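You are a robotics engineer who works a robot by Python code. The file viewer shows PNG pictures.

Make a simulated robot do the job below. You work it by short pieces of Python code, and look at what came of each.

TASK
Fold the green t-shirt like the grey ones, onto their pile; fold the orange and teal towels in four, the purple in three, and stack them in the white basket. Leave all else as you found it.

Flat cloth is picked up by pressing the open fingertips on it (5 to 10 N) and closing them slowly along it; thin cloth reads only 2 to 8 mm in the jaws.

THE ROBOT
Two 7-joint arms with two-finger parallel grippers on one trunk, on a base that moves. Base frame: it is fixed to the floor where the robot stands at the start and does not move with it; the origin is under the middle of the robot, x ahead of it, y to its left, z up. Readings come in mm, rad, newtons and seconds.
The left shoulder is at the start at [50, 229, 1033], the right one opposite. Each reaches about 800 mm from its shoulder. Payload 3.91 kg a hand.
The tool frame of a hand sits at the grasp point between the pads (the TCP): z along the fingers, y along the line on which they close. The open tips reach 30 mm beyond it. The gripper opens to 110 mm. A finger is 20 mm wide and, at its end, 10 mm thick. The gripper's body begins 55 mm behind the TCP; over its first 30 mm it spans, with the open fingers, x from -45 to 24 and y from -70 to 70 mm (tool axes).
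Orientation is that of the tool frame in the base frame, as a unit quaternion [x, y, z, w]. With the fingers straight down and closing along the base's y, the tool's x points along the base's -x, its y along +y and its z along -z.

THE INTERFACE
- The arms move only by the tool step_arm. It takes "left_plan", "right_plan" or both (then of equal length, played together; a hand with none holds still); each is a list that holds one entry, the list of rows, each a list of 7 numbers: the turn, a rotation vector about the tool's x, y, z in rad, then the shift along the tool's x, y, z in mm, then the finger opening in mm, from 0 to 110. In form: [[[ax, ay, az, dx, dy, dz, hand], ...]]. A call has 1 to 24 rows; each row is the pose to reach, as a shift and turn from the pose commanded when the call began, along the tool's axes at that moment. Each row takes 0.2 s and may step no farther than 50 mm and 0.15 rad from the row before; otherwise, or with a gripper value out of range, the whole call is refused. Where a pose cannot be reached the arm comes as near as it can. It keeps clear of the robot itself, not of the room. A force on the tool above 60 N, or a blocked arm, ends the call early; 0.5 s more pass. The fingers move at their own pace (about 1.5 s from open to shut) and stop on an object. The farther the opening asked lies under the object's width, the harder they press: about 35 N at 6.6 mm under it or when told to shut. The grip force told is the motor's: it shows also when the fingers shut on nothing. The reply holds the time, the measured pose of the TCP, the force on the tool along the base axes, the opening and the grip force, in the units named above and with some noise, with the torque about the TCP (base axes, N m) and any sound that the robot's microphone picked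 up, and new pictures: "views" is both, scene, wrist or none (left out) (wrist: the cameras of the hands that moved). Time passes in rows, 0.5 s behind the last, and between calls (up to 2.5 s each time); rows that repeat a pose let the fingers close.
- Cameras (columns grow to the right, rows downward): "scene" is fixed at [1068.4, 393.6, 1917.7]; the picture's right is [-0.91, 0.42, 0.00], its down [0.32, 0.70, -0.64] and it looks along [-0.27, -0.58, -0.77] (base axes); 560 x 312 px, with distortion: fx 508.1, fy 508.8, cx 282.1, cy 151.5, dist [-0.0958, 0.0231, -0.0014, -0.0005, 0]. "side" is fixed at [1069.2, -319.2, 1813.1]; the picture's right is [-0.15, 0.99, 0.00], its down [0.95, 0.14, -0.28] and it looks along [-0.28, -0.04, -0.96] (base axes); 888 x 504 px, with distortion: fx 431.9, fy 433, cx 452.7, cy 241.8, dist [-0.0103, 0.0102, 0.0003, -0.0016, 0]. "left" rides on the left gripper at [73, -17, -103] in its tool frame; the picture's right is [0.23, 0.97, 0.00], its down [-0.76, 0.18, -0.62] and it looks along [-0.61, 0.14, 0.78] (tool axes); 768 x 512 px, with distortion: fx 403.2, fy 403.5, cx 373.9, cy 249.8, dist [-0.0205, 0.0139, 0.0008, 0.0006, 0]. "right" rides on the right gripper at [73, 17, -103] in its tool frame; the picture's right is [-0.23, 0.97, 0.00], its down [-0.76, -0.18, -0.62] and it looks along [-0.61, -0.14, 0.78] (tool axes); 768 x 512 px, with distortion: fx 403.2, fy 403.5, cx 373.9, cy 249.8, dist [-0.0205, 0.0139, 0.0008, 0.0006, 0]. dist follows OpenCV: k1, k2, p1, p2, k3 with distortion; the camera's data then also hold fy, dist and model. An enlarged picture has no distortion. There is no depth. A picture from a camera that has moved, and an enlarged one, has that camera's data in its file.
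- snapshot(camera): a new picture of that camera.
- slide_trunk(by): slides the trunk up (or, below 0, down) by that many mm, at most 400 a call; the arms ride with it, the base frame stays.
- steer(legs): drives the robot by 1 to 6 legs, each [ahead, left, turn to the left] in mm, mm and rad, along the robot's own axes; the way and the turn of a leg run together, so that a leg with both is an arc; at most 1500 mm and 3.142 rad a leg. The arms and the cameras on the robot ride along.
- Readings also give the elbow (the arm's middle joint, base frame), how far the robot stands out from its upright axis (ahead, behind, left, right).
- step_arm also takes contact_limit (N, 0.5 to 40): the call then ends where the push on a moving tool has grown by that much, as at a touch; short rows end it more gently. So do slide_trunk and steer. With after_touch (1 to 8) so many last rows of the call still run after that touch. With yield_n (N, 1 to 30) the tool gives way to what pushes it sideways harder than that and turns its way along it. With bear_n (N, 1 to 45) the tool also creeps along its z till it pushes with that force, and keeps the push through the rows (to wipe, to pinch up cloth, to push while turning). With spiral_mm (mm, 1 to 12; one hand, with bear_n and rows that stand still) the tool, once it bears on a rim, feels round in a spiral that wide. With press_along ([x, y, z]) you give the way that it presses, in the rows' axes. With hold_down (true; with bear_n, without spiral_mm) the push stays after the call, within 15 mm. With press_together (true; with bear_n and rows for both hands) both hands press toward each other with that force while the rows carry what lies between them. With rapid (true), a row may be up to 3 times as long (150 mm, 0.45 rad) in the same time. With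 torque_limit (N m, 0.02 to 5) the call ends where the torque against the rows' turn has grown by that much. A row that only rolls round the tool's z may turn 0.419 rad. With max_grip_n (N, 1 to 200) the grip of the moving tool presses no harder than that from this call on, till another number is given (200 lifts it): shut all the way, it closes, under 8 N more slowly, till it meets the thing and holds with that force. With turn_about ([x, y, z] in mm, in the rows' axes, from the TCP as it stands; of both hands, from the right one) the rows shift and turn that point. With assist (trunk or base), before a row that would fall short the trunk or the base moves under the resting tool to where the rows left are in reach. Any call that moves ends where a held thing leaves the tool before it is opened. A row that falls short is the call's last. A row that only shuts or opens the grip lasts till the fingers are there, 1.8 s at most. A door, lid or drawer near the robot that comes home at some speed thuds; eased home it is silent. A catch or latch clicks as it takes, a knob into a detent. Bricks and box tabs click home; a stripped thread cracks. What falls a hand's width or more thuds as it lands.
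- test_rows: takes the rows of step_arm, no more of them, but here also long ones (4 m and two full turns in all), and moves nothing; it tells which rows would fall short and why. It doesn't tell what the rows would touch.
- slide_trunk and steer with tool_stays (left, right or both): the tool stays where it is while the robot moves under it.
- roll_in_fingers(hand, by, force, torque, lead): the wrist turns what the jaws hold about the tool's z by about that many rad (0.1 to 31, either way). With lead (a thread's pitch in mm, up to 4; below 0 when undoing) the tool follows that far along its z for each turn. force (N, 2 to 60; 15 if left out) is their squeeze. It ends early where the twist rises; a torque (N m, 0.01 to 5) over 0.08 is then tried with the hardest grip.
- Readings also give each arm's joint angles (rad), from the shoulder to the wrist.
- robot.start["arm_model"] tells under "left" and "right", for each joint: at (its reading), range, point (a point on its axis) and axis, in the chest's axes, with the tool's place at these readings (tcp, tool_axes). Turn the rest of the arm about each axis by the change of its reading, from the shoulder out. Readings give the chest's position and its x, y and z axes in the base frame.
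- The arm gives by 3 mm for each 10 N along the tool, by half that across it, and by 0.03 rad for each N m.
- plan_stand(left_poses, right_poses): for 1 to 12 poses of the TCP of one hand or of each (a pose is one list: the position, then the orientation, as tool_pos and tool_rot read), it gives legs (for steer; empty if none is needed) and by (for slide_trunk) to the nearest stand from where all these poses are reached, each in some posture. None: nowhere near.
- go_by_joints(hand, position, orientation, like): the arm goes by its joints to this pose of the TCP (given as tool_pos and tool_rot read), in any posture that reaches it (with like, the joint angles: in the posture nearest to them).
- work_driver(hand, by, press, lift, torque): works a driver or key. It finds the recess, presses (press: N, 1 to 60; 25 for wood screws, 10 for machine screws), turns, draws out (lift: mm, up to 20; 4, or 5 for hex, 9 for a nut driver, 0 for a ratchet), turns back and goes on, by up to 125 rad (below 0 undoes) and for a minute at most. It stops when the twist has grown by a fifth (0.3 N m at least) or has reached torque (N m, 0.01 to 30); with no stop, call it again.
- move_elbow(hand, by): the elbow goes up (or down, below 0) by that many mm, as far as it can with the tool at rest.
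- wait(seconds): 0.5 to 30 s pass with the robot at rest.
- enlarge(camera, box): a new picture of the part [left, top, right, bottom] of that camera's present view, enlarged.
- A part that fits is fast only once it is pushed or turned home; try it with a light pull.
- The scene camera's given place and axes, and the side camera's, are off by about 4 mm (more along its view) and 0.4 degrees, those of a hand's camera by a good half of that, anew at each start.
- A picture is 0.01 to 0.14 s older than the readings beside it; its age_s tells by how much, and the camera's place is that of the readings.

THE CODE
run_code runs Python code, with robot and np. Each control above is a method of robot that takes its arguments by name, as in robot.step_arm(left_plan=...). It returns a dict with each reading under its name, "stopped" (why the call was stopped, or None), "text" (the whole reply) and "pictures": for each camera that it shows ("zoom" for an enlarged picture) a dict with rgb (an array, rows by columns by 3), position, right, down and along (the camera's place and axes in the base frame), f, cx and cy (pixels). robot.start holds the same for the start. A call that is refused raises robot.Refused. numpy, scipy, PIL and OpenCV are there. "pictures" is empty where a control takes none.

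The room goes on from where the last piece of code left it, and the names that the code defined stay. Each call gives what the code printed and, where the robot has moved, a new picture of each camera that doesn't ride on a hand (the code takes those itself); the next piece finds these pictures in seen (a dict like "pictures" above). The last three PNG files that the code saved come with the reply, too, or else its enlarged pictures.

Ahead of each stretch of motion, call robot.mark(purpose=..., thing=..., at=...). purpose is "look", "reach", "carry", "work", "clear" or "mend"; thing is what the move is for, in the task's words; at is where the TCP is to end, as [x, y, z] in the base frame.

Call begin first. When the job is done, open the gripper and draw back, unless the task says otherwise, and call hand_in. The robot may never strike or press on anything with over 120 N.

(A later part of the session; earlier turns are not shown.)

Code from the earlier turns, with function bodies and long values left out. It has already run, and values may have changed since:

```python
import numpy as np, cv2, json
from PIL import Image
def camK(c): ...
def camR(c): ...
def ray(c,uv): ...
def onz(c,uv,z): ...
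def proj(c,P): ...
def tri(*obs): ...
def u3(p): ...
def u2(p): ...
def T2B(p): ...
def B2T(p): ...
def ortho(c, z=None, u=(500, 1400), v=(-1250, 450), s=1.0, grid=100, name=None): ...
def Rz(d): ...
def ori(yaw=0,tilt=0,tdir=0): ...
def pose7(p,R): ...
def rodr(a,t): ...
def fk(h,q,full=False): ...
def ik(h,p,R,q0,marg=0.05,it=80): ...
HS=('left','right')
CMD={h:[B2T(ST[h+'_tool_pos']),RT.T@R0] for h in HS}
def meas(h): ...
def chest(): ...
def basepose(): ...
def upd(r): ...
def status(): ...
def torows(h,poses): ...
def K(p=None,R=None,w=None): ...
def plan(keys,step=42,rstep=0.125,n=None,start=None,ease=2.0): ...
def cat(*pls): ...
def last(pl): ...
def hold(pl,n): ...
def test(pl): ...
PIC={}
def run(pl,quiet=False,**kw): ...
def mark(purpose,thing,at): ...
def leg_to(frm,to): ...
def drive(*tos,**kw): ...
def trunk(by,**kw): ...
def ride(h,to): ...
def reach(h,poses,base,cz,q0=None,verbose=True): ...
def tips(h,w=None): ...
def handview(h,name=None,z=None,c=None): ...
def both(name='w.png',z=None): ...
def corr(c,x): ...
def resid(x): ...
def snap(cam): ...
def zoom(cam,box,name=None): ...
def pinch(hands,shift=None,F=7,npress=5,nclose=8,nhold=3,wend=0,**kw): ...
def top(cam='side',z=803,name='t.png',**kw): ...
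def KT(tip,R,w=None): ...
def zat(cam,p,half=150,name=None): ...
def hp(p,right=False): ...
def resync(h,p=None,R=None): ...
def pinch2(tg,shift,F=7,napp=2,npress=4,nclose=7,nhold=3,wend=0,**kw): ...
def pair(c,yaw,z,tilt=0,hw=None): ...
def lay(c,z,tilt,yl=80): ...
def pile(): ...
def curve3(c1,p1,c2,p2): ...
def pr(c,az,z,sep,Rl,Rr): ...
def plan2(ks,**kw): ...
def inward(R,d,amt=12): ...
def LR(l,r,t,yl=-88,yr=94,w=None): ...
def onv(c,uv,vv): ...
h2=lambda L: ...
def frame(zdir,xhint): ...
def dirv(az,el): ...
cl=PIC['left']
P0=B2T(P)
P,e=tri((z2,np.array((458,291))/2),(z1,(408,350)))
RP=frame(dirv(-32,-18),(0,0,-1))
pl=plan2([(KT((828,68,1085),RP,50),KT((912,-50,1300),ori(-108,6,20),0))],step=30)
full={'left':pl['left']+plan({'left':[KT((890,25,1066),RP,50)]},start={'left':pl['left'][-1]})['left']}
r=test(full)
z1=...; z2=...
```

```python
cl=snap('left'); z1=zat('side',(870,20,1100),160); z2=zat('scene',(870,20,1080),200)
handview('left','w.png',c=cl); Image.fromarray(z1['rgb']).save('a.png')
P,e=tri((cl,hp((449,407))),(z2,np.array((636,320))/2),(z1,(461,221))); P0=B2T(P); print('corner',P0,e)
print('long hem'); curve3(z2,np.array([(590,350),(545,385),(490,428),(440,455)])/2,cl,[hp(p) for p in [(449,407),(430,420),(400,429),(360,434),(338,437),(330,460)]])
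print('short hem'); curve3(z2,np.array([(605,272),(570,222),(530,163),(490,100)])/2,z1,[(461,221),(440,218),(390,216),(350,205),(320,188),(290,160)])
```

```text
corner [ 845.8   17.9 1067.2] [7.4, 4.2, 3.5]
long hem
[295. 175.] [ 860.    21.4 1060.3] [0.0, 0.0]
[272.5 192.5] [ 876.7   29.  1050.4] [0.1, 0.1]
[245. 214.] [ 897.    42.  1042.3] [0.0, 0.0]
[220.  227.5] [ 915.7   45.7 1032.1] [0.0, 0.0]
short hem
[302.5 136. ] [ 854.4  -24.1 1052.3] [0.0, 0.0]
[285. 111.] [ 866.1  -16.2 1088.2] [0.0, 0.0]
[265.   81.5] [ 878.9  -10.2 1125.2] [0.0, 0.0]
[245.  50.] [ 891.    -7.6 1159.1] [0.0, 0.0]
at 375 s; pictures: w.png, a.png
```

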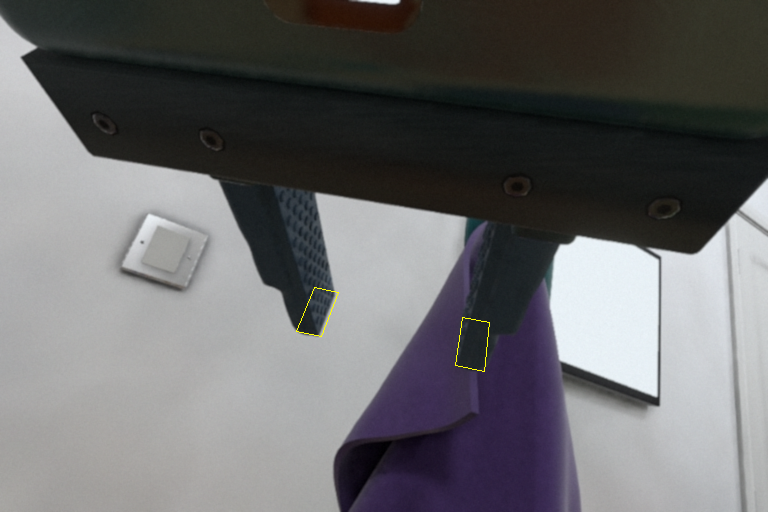

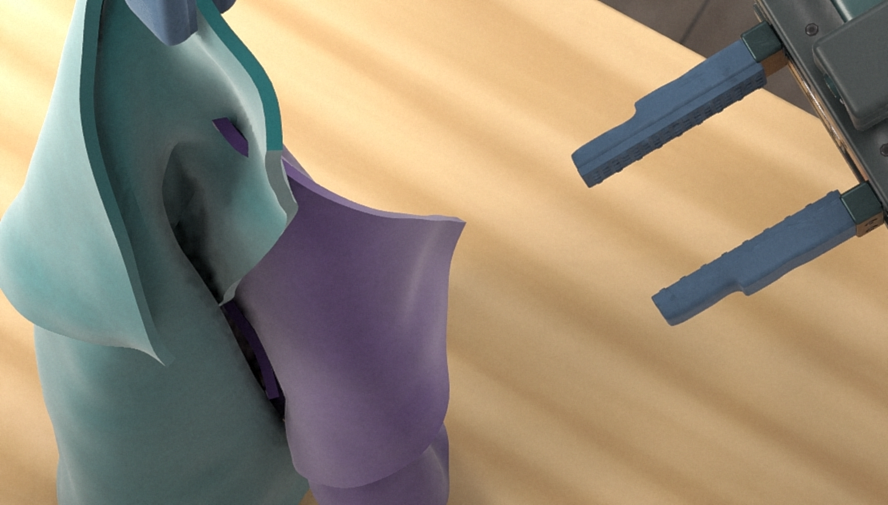

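```python
P,e=tri((cl,hp((477,414))),(z2,np.array((636,320))/2),(z1,(464,222))); P0=B2T(P); print('corner',P0,e)
P,e=tri((cl,hp((477,414))),(z1,(464,222))); print('corner',B2T(P),e)
print('long hem'); curve3(z1,[(458,240),(451,270),(447,320),(448,380)],cl,[hp(p) for p in [(477,414),(450,427),(420,434),(380,440),(345,443),(335,460)]])
print('short hem'); curve3(z1,[(440,218),(390,216),(350,205),(320,188)],cl,[hp(p) for p in [(477,414),(471,380),(466,320),(466,280),(470,245),(485,225)]])
```

```text
corner [ 842.9   13.8 1064.8] [1.0, 1.7, 1.7]
corner [ 842.2   14.7 1063.7] [0.8, 0.8]
long hem
(458, 240) [ 848.7   16.4 1059.5] [0.0, 0.0]
(451, 270) [ 858.8   19.5 1054.3] [0.0, 0.0]
(447, 320) [ 874.7   27.3 1047.5] [0.1, 0.1]
(448, 380) [ 893.1   38.9 1040.1] [0.1, 0.1]
short hem
(440, 218) [ 862.    13.7 1109. ] [0.0, 0.0]
(390, 216) [ 882.6    4.2 1144.5] [0.0, 0.0]
(350, 205) [ 894.6   -4.5 1169.6] [0.1, 0.1]
(320, 188) [ 899.2  -13.  1183.4] [0.0, 0.0]
at 375 s; pictures: none, as the robot has not moved
```

```python
RP=frame(dirv(-20,-18),(0,0,-1))
pl=plan({'left':[KT((824,34,1081),RP,50),KT((866,17,1068),RP,50)]},step=20,ease=1.5)
p=pl['left'][-1][0]
pl={'left':pl['left']+[(p,RP,w) for w in (38,26,14,0,0,0)]}
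r=test(pl)
if 'every row' in r['text']:
    run(pl)
    handview('left','w.png')
    z1=zat('side',(870,20,1100),160,'a.png')
```

```text
test(12 rows): every row is in reach
t 383.3 stopped: None | base [415.5  27.1   7.4] chest z 1230.5
  left [ 840.    27.2 1078.5] z-axis [0.89, -0.33, -0.31] w 4.2 grip 4.1 F [ 0.2 -0.6 -0.5] elbow [ 639.8  364.8 1021. ] q [0.78, 0.31, -1.25, 2.23, -0.16, -1.36, 1.03]
  right [ 909.2  -51.3 1329.7] z-axis [0.11, 0.04, -0.99] w 2.7 grip 34.8 F [-0.3 -0.1 -0.6] elbow [ 682.4 -270.5 1465.9] q [2.54, 0.38, -2.17, 1.32, 2.38, -1.6, 2.72]
  > left joints allow a turn about the tool's z of: [4.712, -1.571]
  > stops so far: 1
at 383 s; pictures: scene, side, w.png, a.png
```

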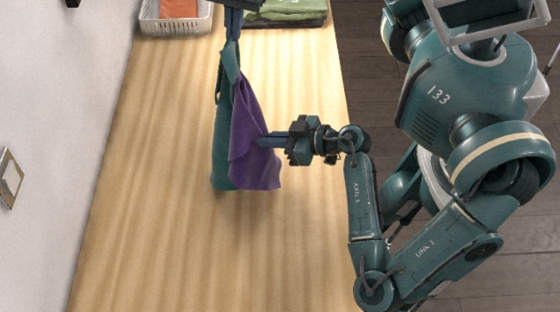

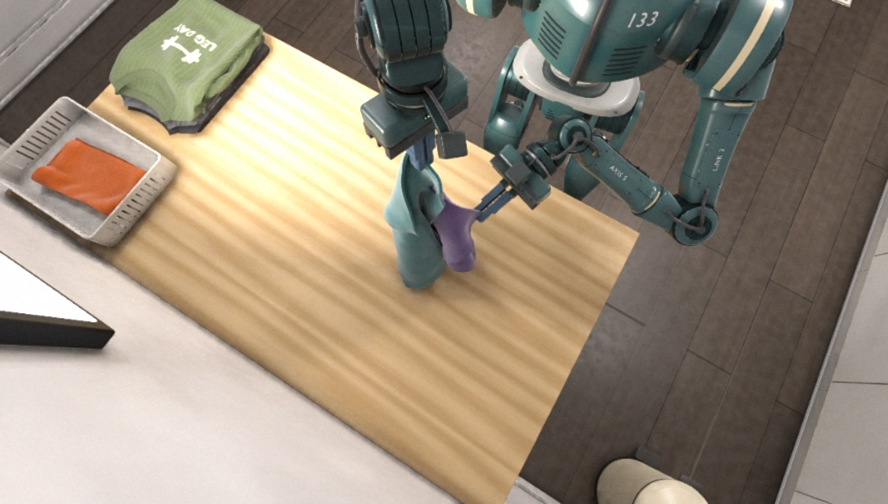

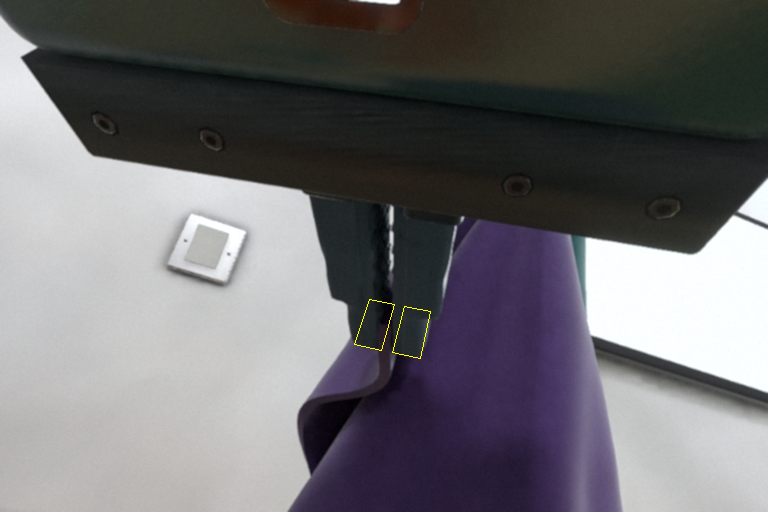

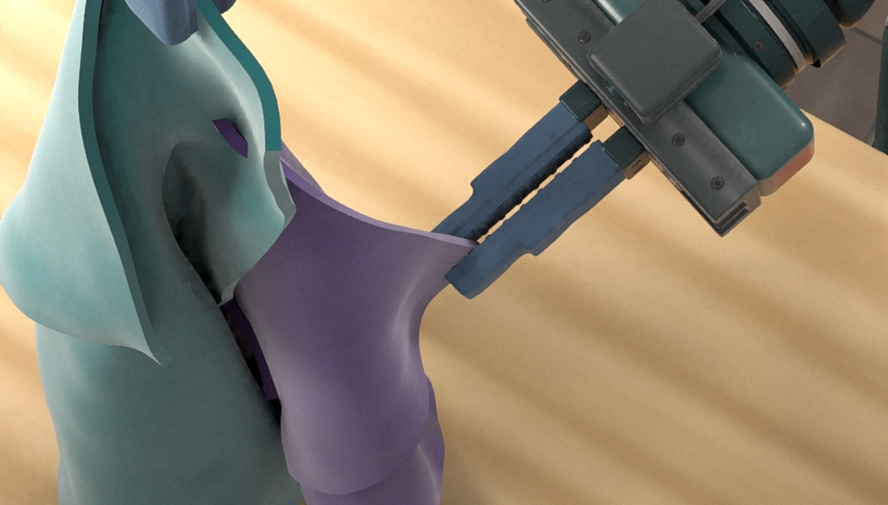

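```python
RP2=frame(dirv(-68,-48),(0,0,-1))
pl=plan({'left':[KT((862,60,1090),frame(dirv(-36,-28),(0,0,-1)),0),KT((868,145,1185),RP2,0)]},step=26)
full=cat(pl,plan({'left':[KT((850,270,1150),RP2,0)]},start=last(pl)))
r=test(full)
if 'every row' in r['text']:
    run(pl,max_grip_n=200)
    handview('left','w.png')
    z1=zat('side',(890,40,1200),180,'a.png'); z2=zat('scene',(890,40,1120),300); Image.fromarray(z2['rgb']).resize((1120,624),Image.LANCZOS).save('b.png')
```

```text
test(16 rows): every row is in reach
t 385.7 stopped: None | base [415.2  27.    7.4] chest z 1229.7
  left [ 860.6  164.8 1208.3] z-axis [0.25, -0.63, -0.74] w 2.6 grip 34.7 F [ 0.3 -1.  -0.3] elbow [ 647.   485.8 1200. ] q [1.4, 0.74, -0.95, 1.86, 1.74, -1.36, -0.2]
  right [ 909.1  -51.3 1329.8] z-axis [0.11, 0.04, -0.99] w 2.7 grip 34.8 F [-0.4  0.5 -0.7] elbow [ 682.4 -270.5 1465. ] q [2.54, 0.38, -2.17, 1.32, 2.39, -1.6, 2.72]
  > left joints allow a turn about the tool's z of: [2.793, -3.142]
  > stops so far: 1
at 387 s; pictures: scene, side, w.png, a.png, b.png
```

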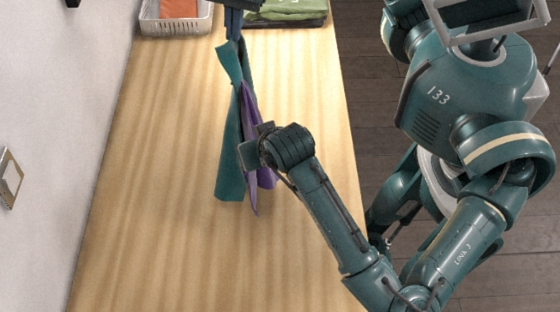

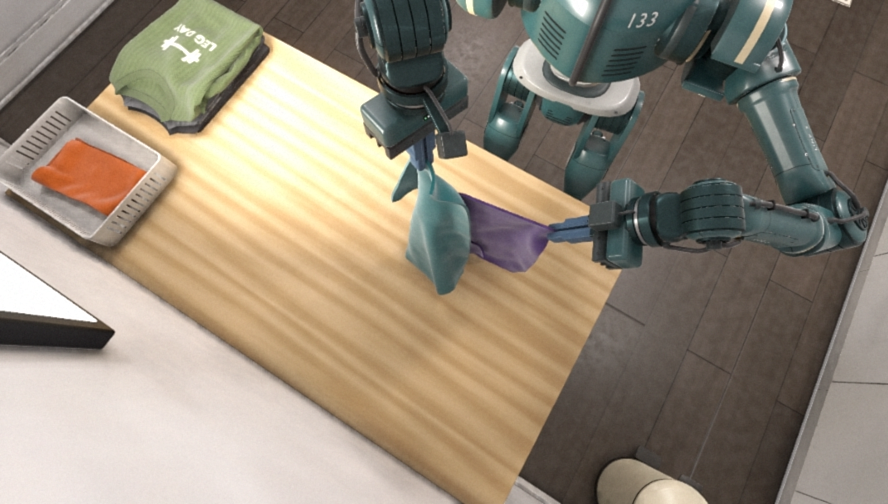

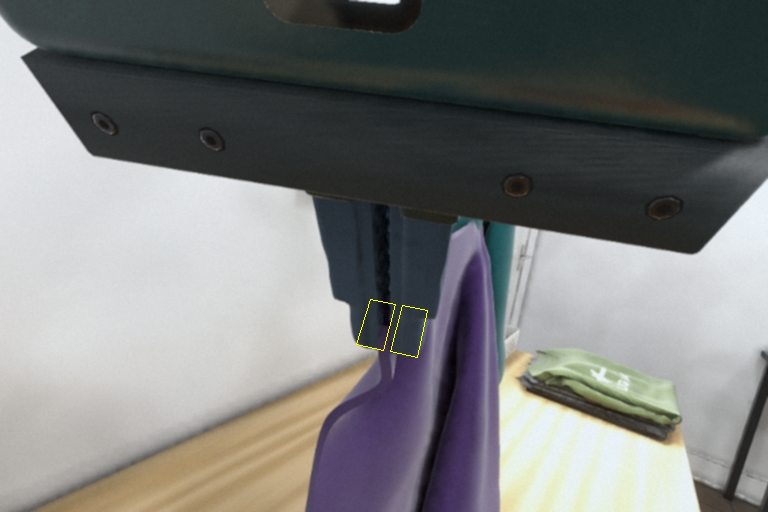

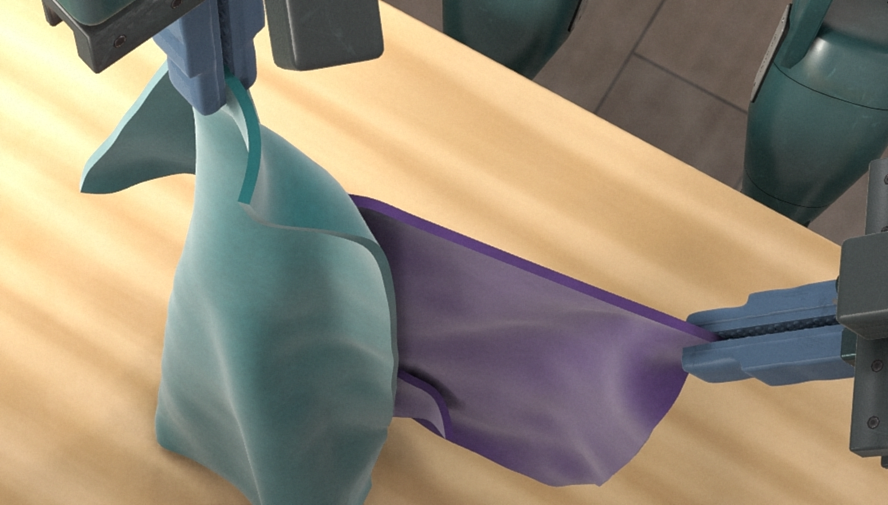

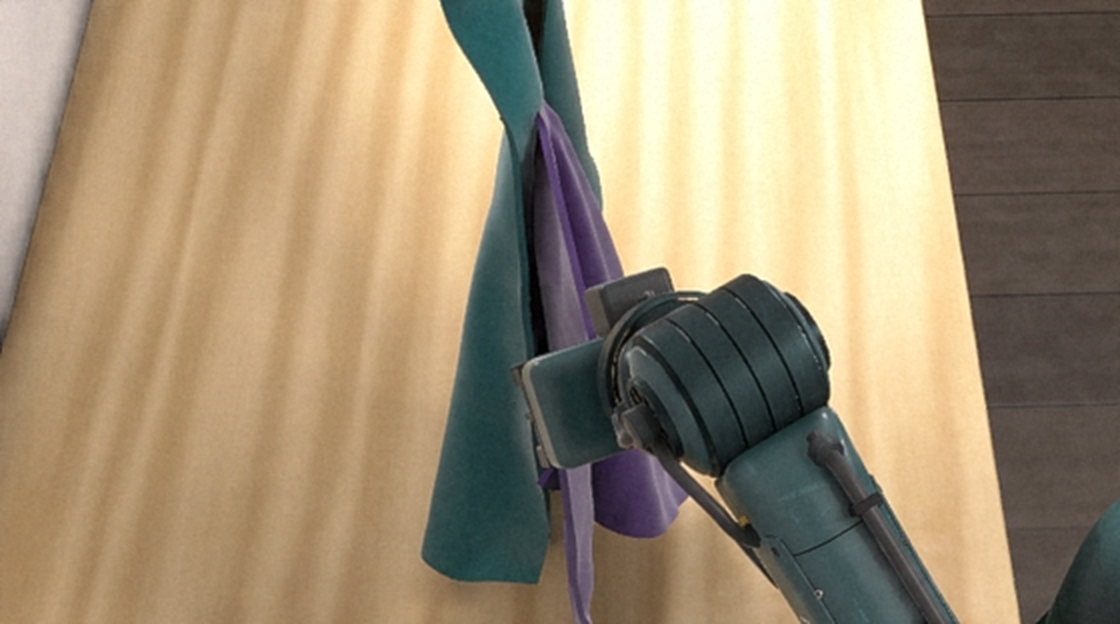

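```python
pl=plan({'left':[KT((855,235,1155),RP2,0)]},step=15,ease=1)
r=run(pl,contact_limit=12)
handview('left','w.png')
z1=zat('side',(890,60,1200),200,'a.png'); z2=zat('scene',(890,40,1120),300); Image.fromarray(z2['rgb']).resize((1120,624),Image.LANCZOS).save('b.png')
```

```text
t 392.8 stopped: stopped in row 6 (left hand): the force on the tool changed by as much as was asked; the commanded pose now lies on the row's line, as far along as the tool got | base [415.1  27.2   7.4] chest z 1229.7
  left [ 853.1  211.9 1192.9] z-axis [0.25, -0.63, -0.73] w 2.7 grip 35.5 F [ 1.5 -7.3  2.3] elbow [ 613.2  512.  1188.1] q [1.31, 0.87, -0.9, 1.89, 1.8, -1.37, -0.33]
  right [ 907.1  -44.9 1327. ] z-axis [0.09, 0.07, -0.99] w 2.9 grip 34.8 F [-1.9  6.7 -3.5] elbow [ 683.8 -271.  1462.8] q [2.53, 0.39, -2.16, 1.32, 2.4, -1.58, 2.73]
  > left joints allow a turn about the tool's z of: [2.618, -3.316]
  > stops so far: 1
  > stopped in row 6 (left hand): the force on the tool changed by as much as was asked; the commanded pose now lies on the row's line, as far along as the tool got
at 394 s; pictures: scene, side, w.png, a.png, b.png
```

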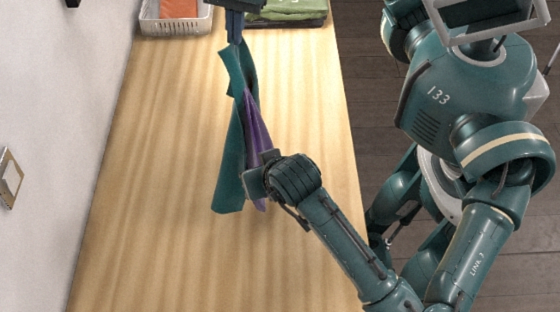

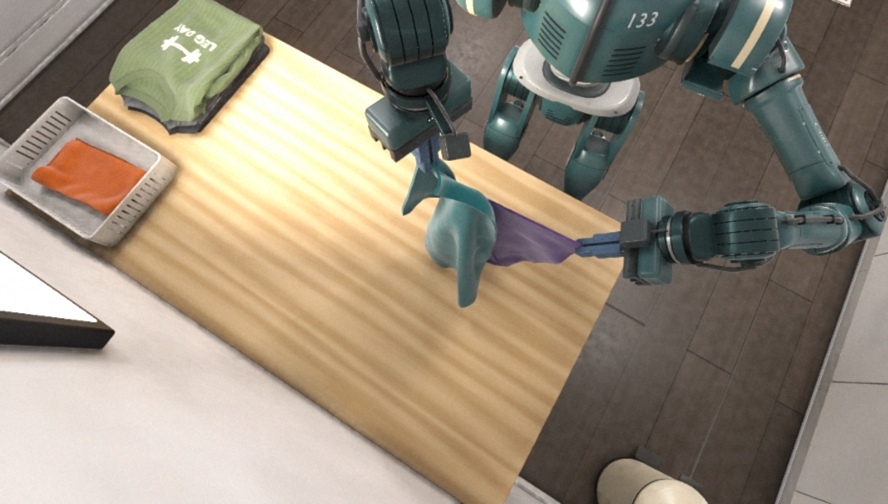

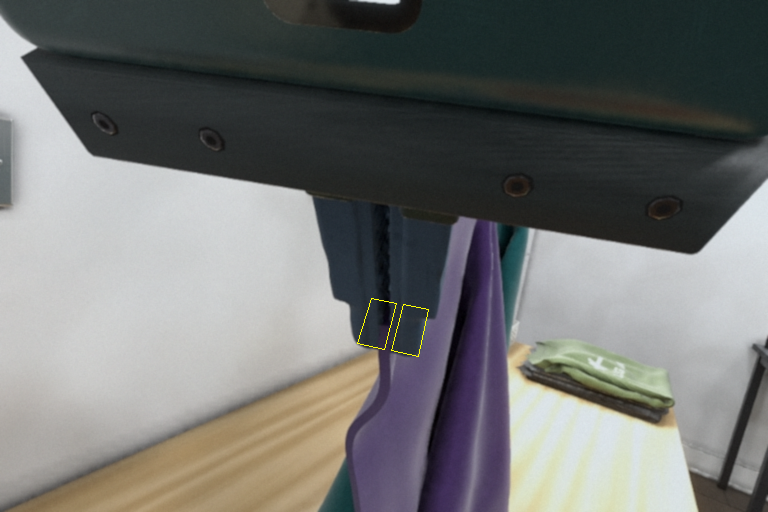

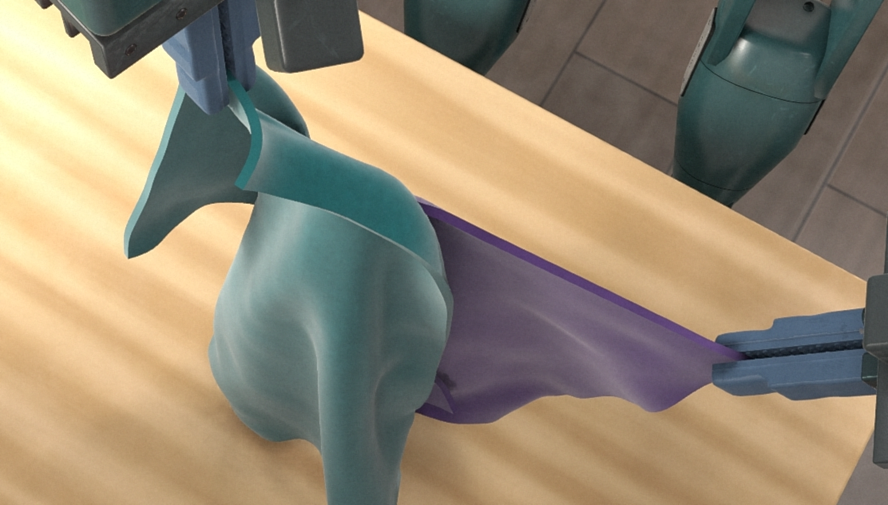

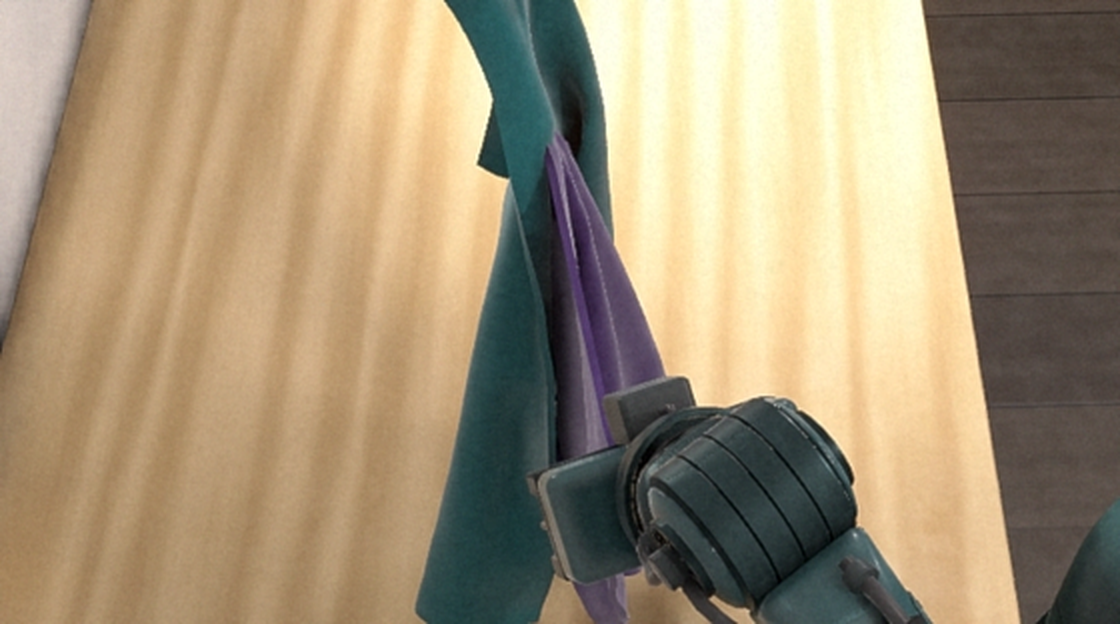

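```python
pl=plan({'left':[KT((848,275,1140),RP2,0)]},step=15,ease=1)
r=run(pl,contact_limit=18)
handview('left','w.png')
z1=zat('side',(890,60,1200),200,'a.png'); z2=zat('scene',(890,40,1150),160); Image.fromarray(z2['rgb']).resize((1120,624),Image.LANCZOS).save('b.png')
```

```text
t 398.9 stopped: stopped in row 4 (left hand): the force on the tool changed by as much as was asked; the commanded pose now lies on the row's line, as far along as the tool got | base [415.2  27.    7.4] chest z 1229.7
  left [ 848.9  230.6 1186.1] z-axis [0.25, -0.65, -0.72] w 2.7 grip 35.4 F [  2.4 -11.    4. ] elbow [ 594.7  522.7 1181. ] q [1.26, 0.93, -0.86, 1.9, 1.84, -1.35, -0.4]
  right [ 903.5  -35.5 1321.9] z-axis [0.08, 0.1, -0.99] w 2.9 grip 35.1 F [-2.4 10.5 -4.9] elbow [ 686.6 -273.2 1461.1] q [2.52, 0.39, -2.14, 1.34, 2.42, -1.56, 2.74]
  > left joints allow a turn about the tool's z of: [2.618, -3.491]
  > stops so far: 1
  > stopped in row 4 (left hand): the force on the tool changed by as much as was asked; the commanded pose now lies on the row's line, as far along as the tool got
at 400 s; pictures: scene, side, w.png, a.png, b.png
```

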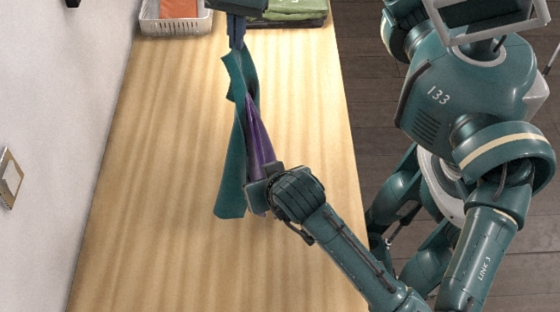

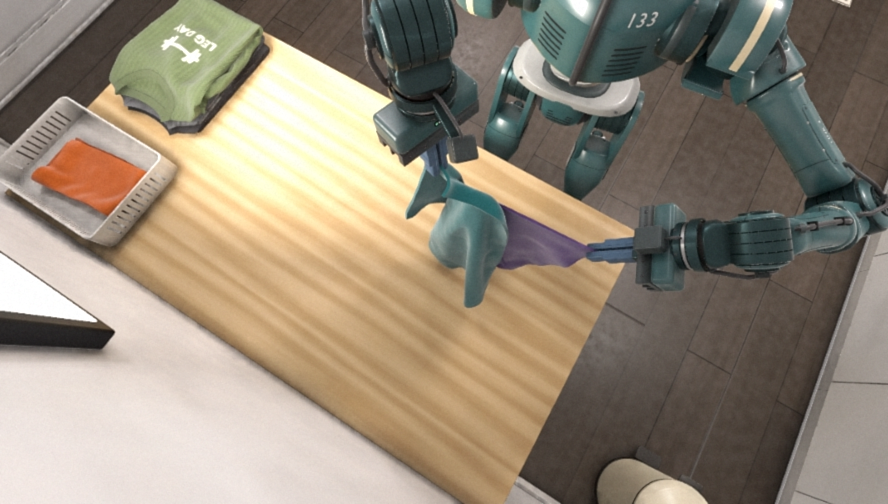

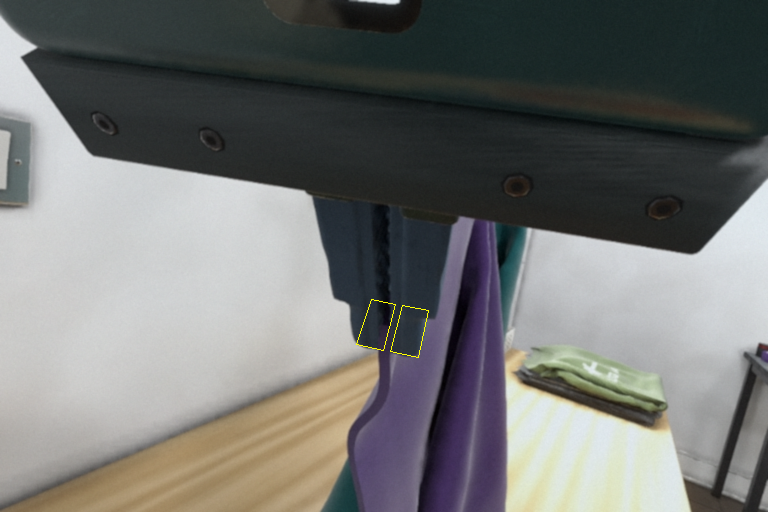

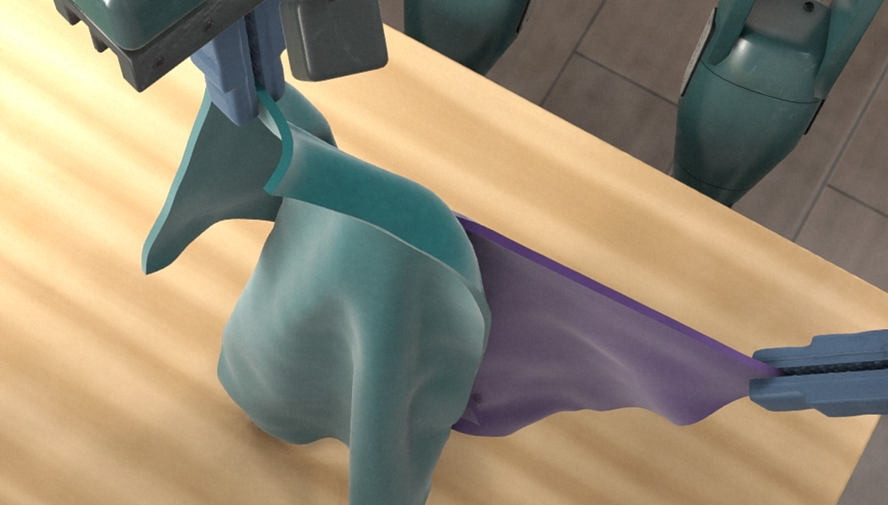

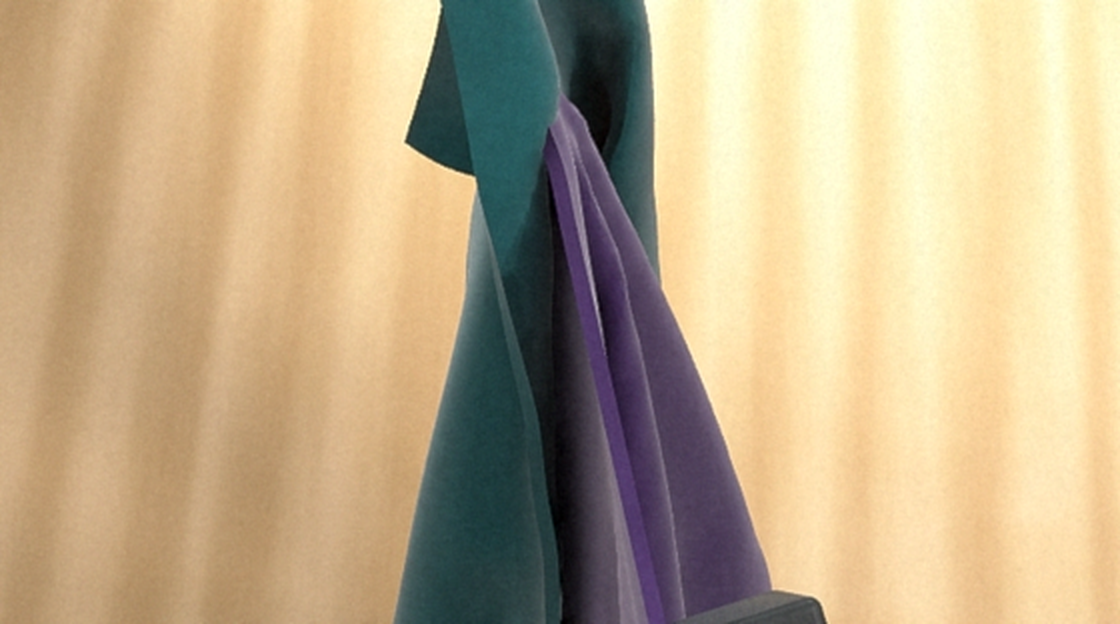

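```python
handview('right','w.png')
zl=zoom('left',[200,220,380,340]); Image.fromarray(np.ascontiguousarray(zl['rgb'][::-1,::-1])).save('a.png')
z2=zat('scene',(890,50,1245),70); Image.fromarray(z2['rgb']).resize((1120,624),Image.LANCZOS).save('b.png')
```

```text
at 403 s; pictures: w.png, a.png, b.png
```

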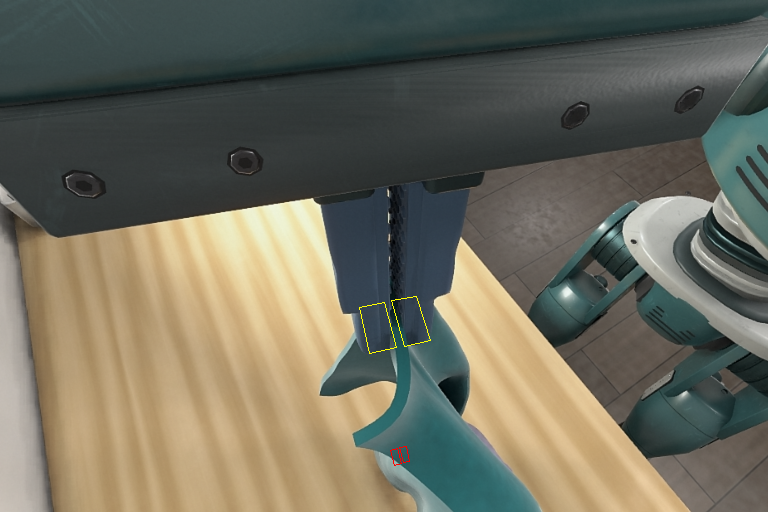

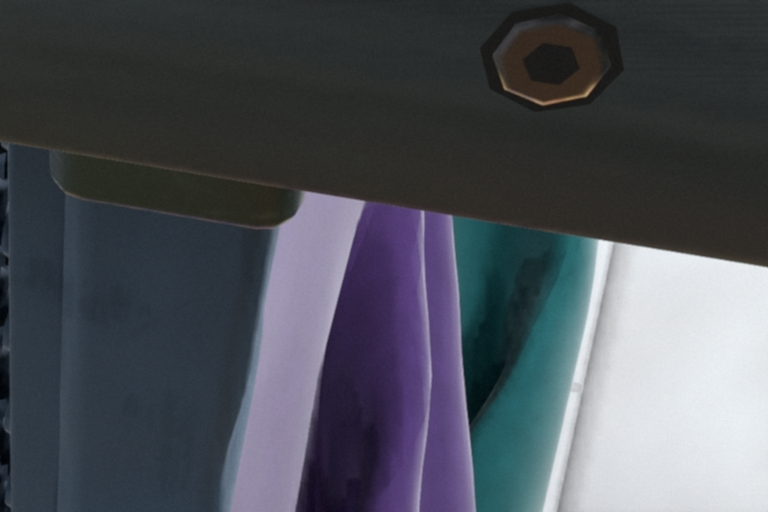

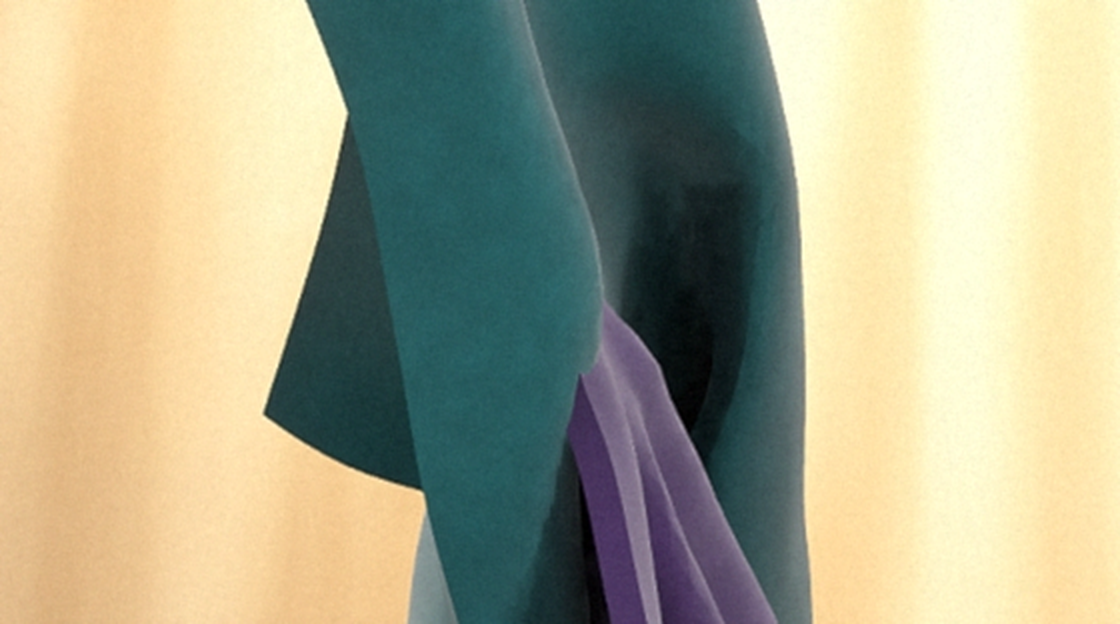

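```python
for h in HS: resync(h)
pL,RL=CMD['left']; pR,RR=CMD['right']
d=np.array([-0.18,0.87,-0.46])
pl=plan2([(K(pL+d*60,RL,0),K(pR-np.array([-0.12,0.95,-0.25])*60,RR,0))],step=12,ease=1)
r=test(pl)
if 'every row' in r['text']:
    r=run(pl,contact_limit=33)
    both('w.png')
    z1=zat('side',(890,60,1200),240,'a.png'); z2=zat('scene',(890,40,1120),300); Image.fromarray(z2['rgb']).resize((1120,624),Image.LANCZOS).save('b.png')
```

```text
test(7 rows): every row is in reach
t 405.0 stopped: stopped in row 4 (left hand): the force on the tool changed by as much as was asked; the commanded pose now lies on the row's line, as far along as the tool got | base [414.9  27.2   7.4] chest z 1229.7
  left [ 844.5  236.3 1183.5] z-axis [0.26, -0.69, -0.68] w 2.6 grip 34.9 F [  2.8 -13.1   5.3] elbow [ 582.7  528.6 1174. ] q [1.2, 0.96, -0.82, 1.91, 1.88, -1.31, -0.46]
  right [ 901.4  -43.  1320.9] z-axis [0.06, 0.14, -0.99] w 3.1 grip 34.8 F [-3.1 12.8 -6.6] elbow [ 687.9 -286.5 1454. ] q [2.5, 0.44, -2.12, 1.36, 2.42, -1.56, 2.72]
  > left joints allow a turn about the tool's z of: [2.618, -3.491]
  > right joints allow a turn about the tool's z of: [0.524, -5.934]
  > stops so far: 1
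  > stopped in row 4 (left hand): the force on the tool changed by as much as was asked; the commanded pose now lies on the row's line, as far along as the tool got
at 407 s; pictures: scene, side, w.png, a.png, b.png
```

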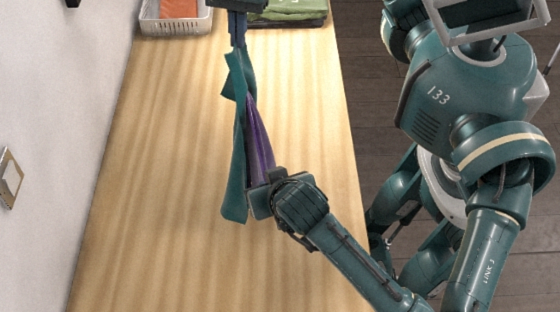

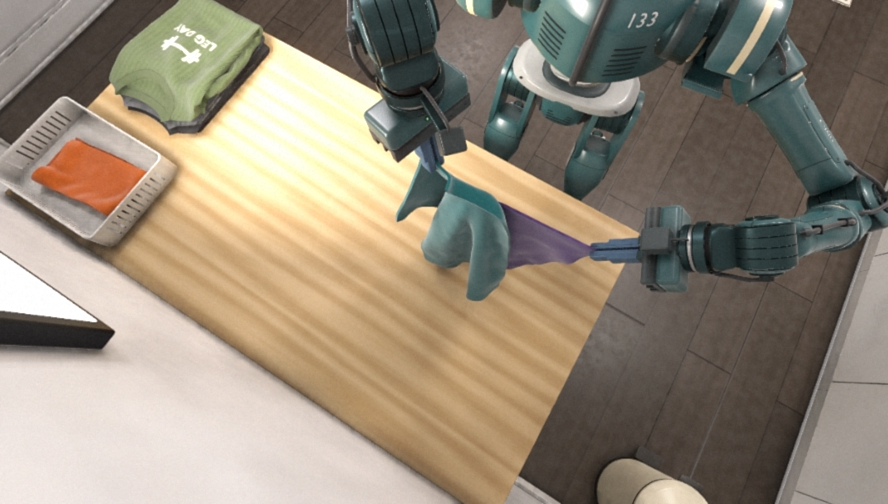

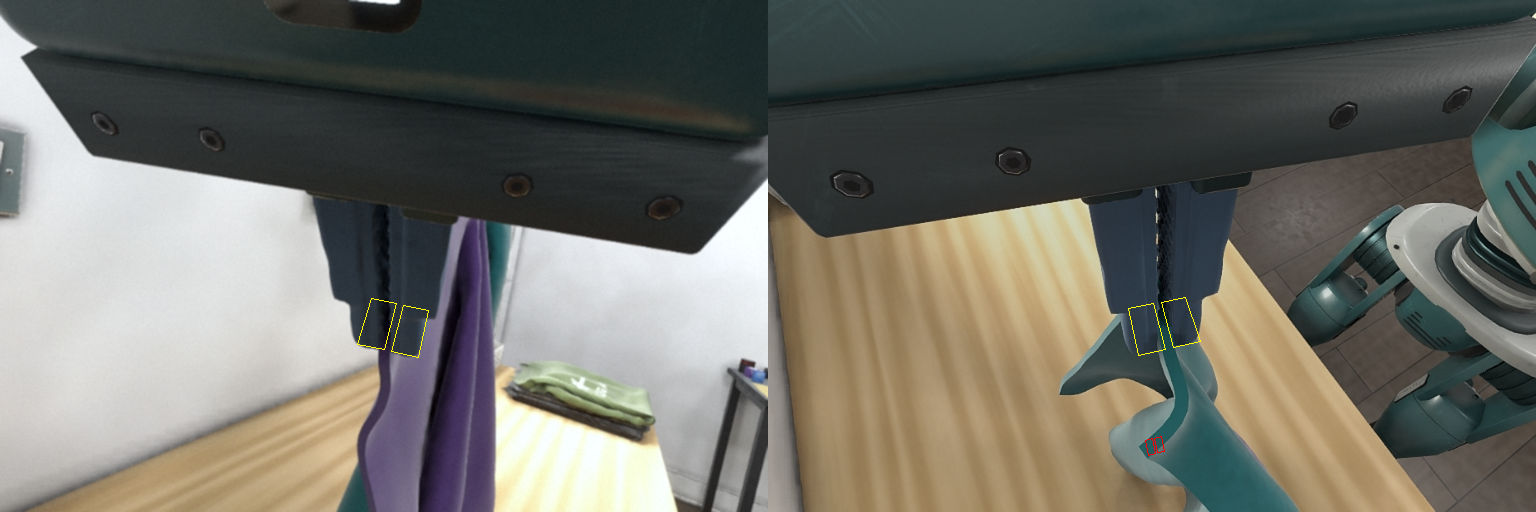

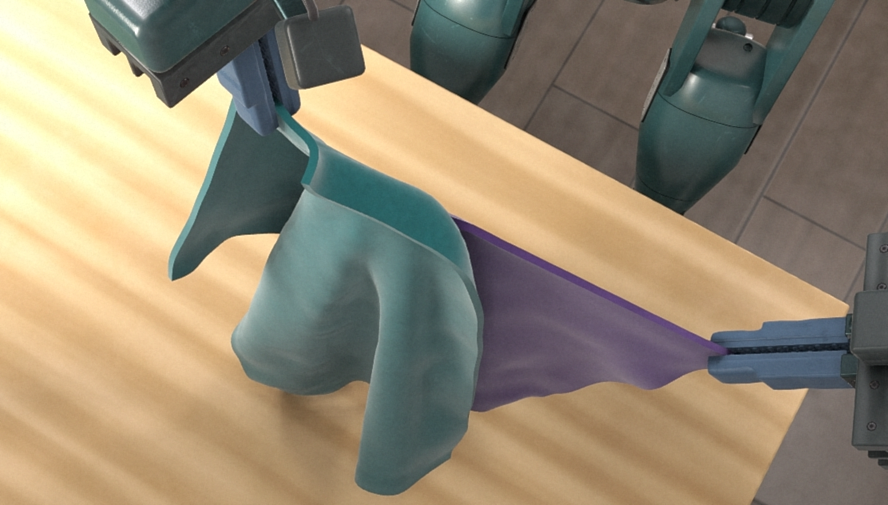

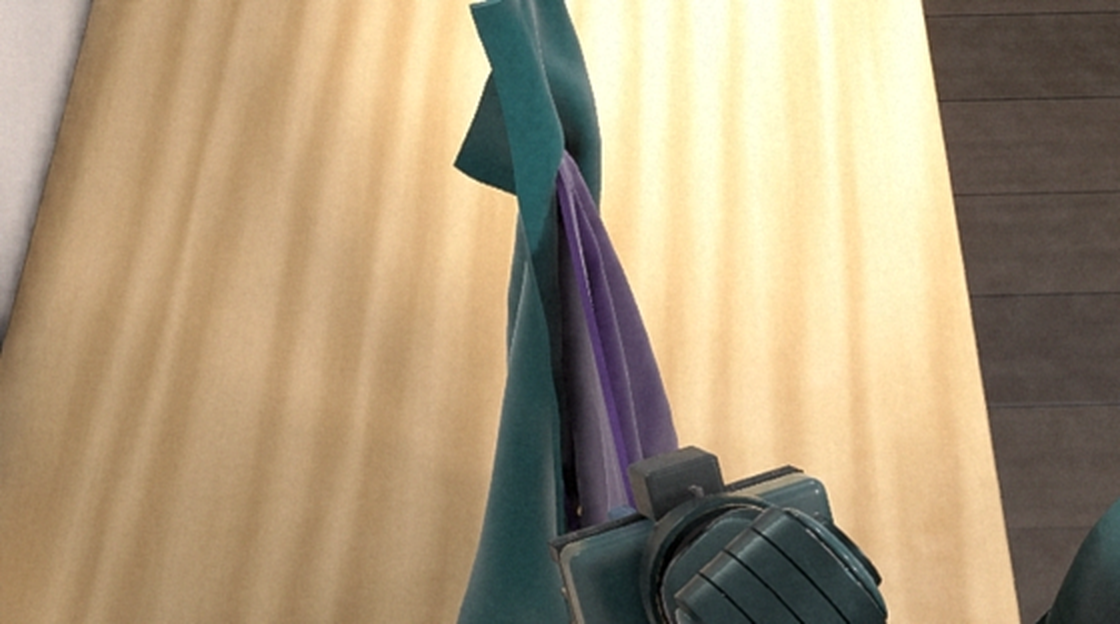

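```python
import time
def linkpos(px):
    a=meas('right'); b_=meas('left'); A=a[0]+a[1][:,2]*22; B=b_[0]+b_[1][:,2]*24
    o=B2T(np.array(z2['position'],float)); d=B2T(ray(z2,px)[0]*1000)/1000; e=(B-A)/np.linalg.norm(B-A)
    t=np.linalg.lstsq(np.c_[e,-d],o-A,rcond=None)[0]; return round(t[0]),round(np.linalg.norm(B-A)),A+e*t[0]
print(linkpos((565/2,152/2)))
t0=time.time(); r=robot.wait(seconds=8); upd(r); print('wall',time.time()-t0); status()
z2=zat('scene',(890,50,1245),70); Image.fromarray(z2['rgb']).resize((1120,624),Image.LANCZOS).save('b.png')
z1=zat('side',(880,110,1210),150,'a.png')
```

```text
(109, 296, array([ 883.6,   55.5, 1250.7]))
wall 15.033835649490356
t 416.4 stopped: None | base [415.2  27.2   7.4] chest z 1229.7
  left [ 844.9  236.2 1183.3] z-axis [0.25, -0.69, -0.68] w 2.6 grip 34.4 F [  2.7 -13.4   5.4] elbow [ 582.7  528.6 1174. ] q [1.2, 0.96, -0.82, 1.91, 1.88, -1.31, -0.46]
  right [ 901.7  -43.1 1320.8] z-axis [0.06, 0.14, -0.99] w 3.1 grip 35.2 F [-3.3 12.8 -6.7] elbow [ 687.9 -286.5 1454. ] q [2.5, 0.44, -2.12, 1.36, 2.42, -1.56, 2.72]
  > stops so far: 1
at 416 s; pictures: scene, side, b.png, a.png
```

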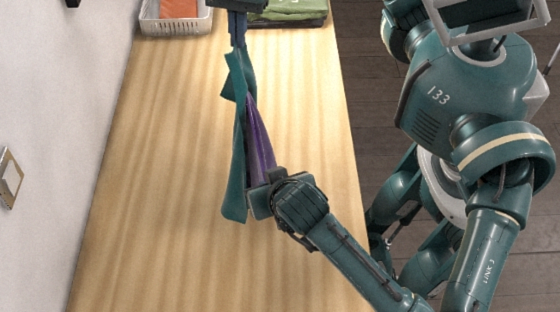

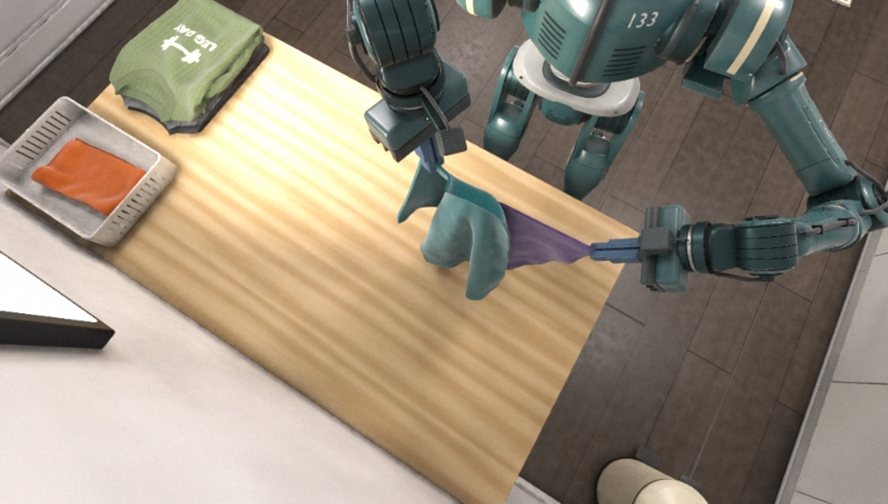

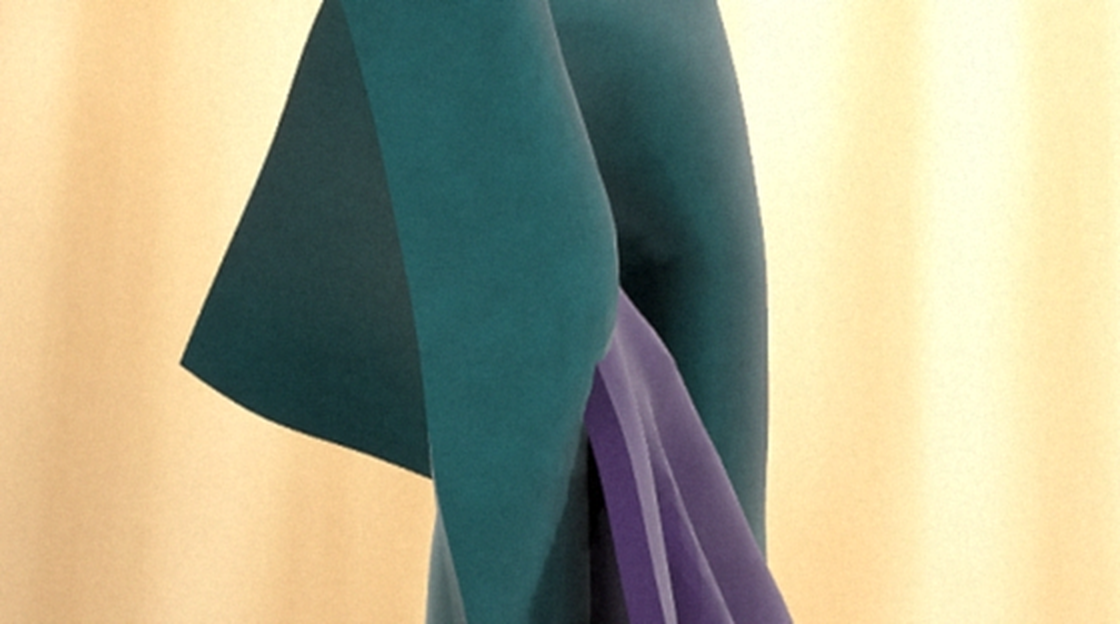

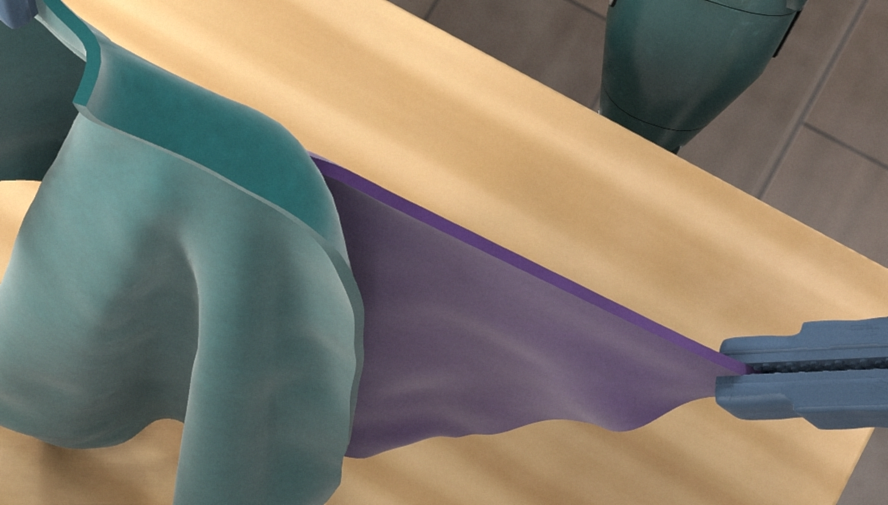

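```python
for h in HS: resync(h)
pL,RL=CMD['left']; pR,RR=CMD['right']
pl=plan2([(K(pL+d*32,RL,0),K(pR-d*32,RR,0))],step=8,ease=1)
pl=hold(pl,3)
r=run(pl)
z2=zat('scene',(890,50,1245),70); Image.fromarray(z2['rgb']).resize((1120,624),Image.LANCZOS).save('b.png')
z1=zat('side',(880,110,1210),190,'a.png')
```

```text
t 418.2 stopped: None | base [415.2  27.2   7.4] chest z 1229.7
  left [ 840.   248.9 1177.4] z-axis [0.25, -0.73, -0.63] w 2.6 grip 35.1 F [ 10.7 -52.8  24.2] elbow [ 564.4  536.1 1167.9] q [1.13, 1.02, -0.78, 1.92, 1.94, -1.26, -0.55]
  right [ 902.6  -56.2 1327.2] z-axis [0.04, 0.19, -0.98] w 3.1 grip 35.0 F [-10.9  52.4 -25.2] elbow [ 688.  -299.6 1448. ] q [2.49, 0.49, -2.1, 1.35, 2.44, -1.58, 2.68]
  > left joints allow a turn about the tool's z of: [2.443, -3.665]
  > right joints allow a turn about the tool's z of: [0.524, -5.76]
  > stops so far: 1
at 419 s; pictures: scene, side, b.png, a.png
```

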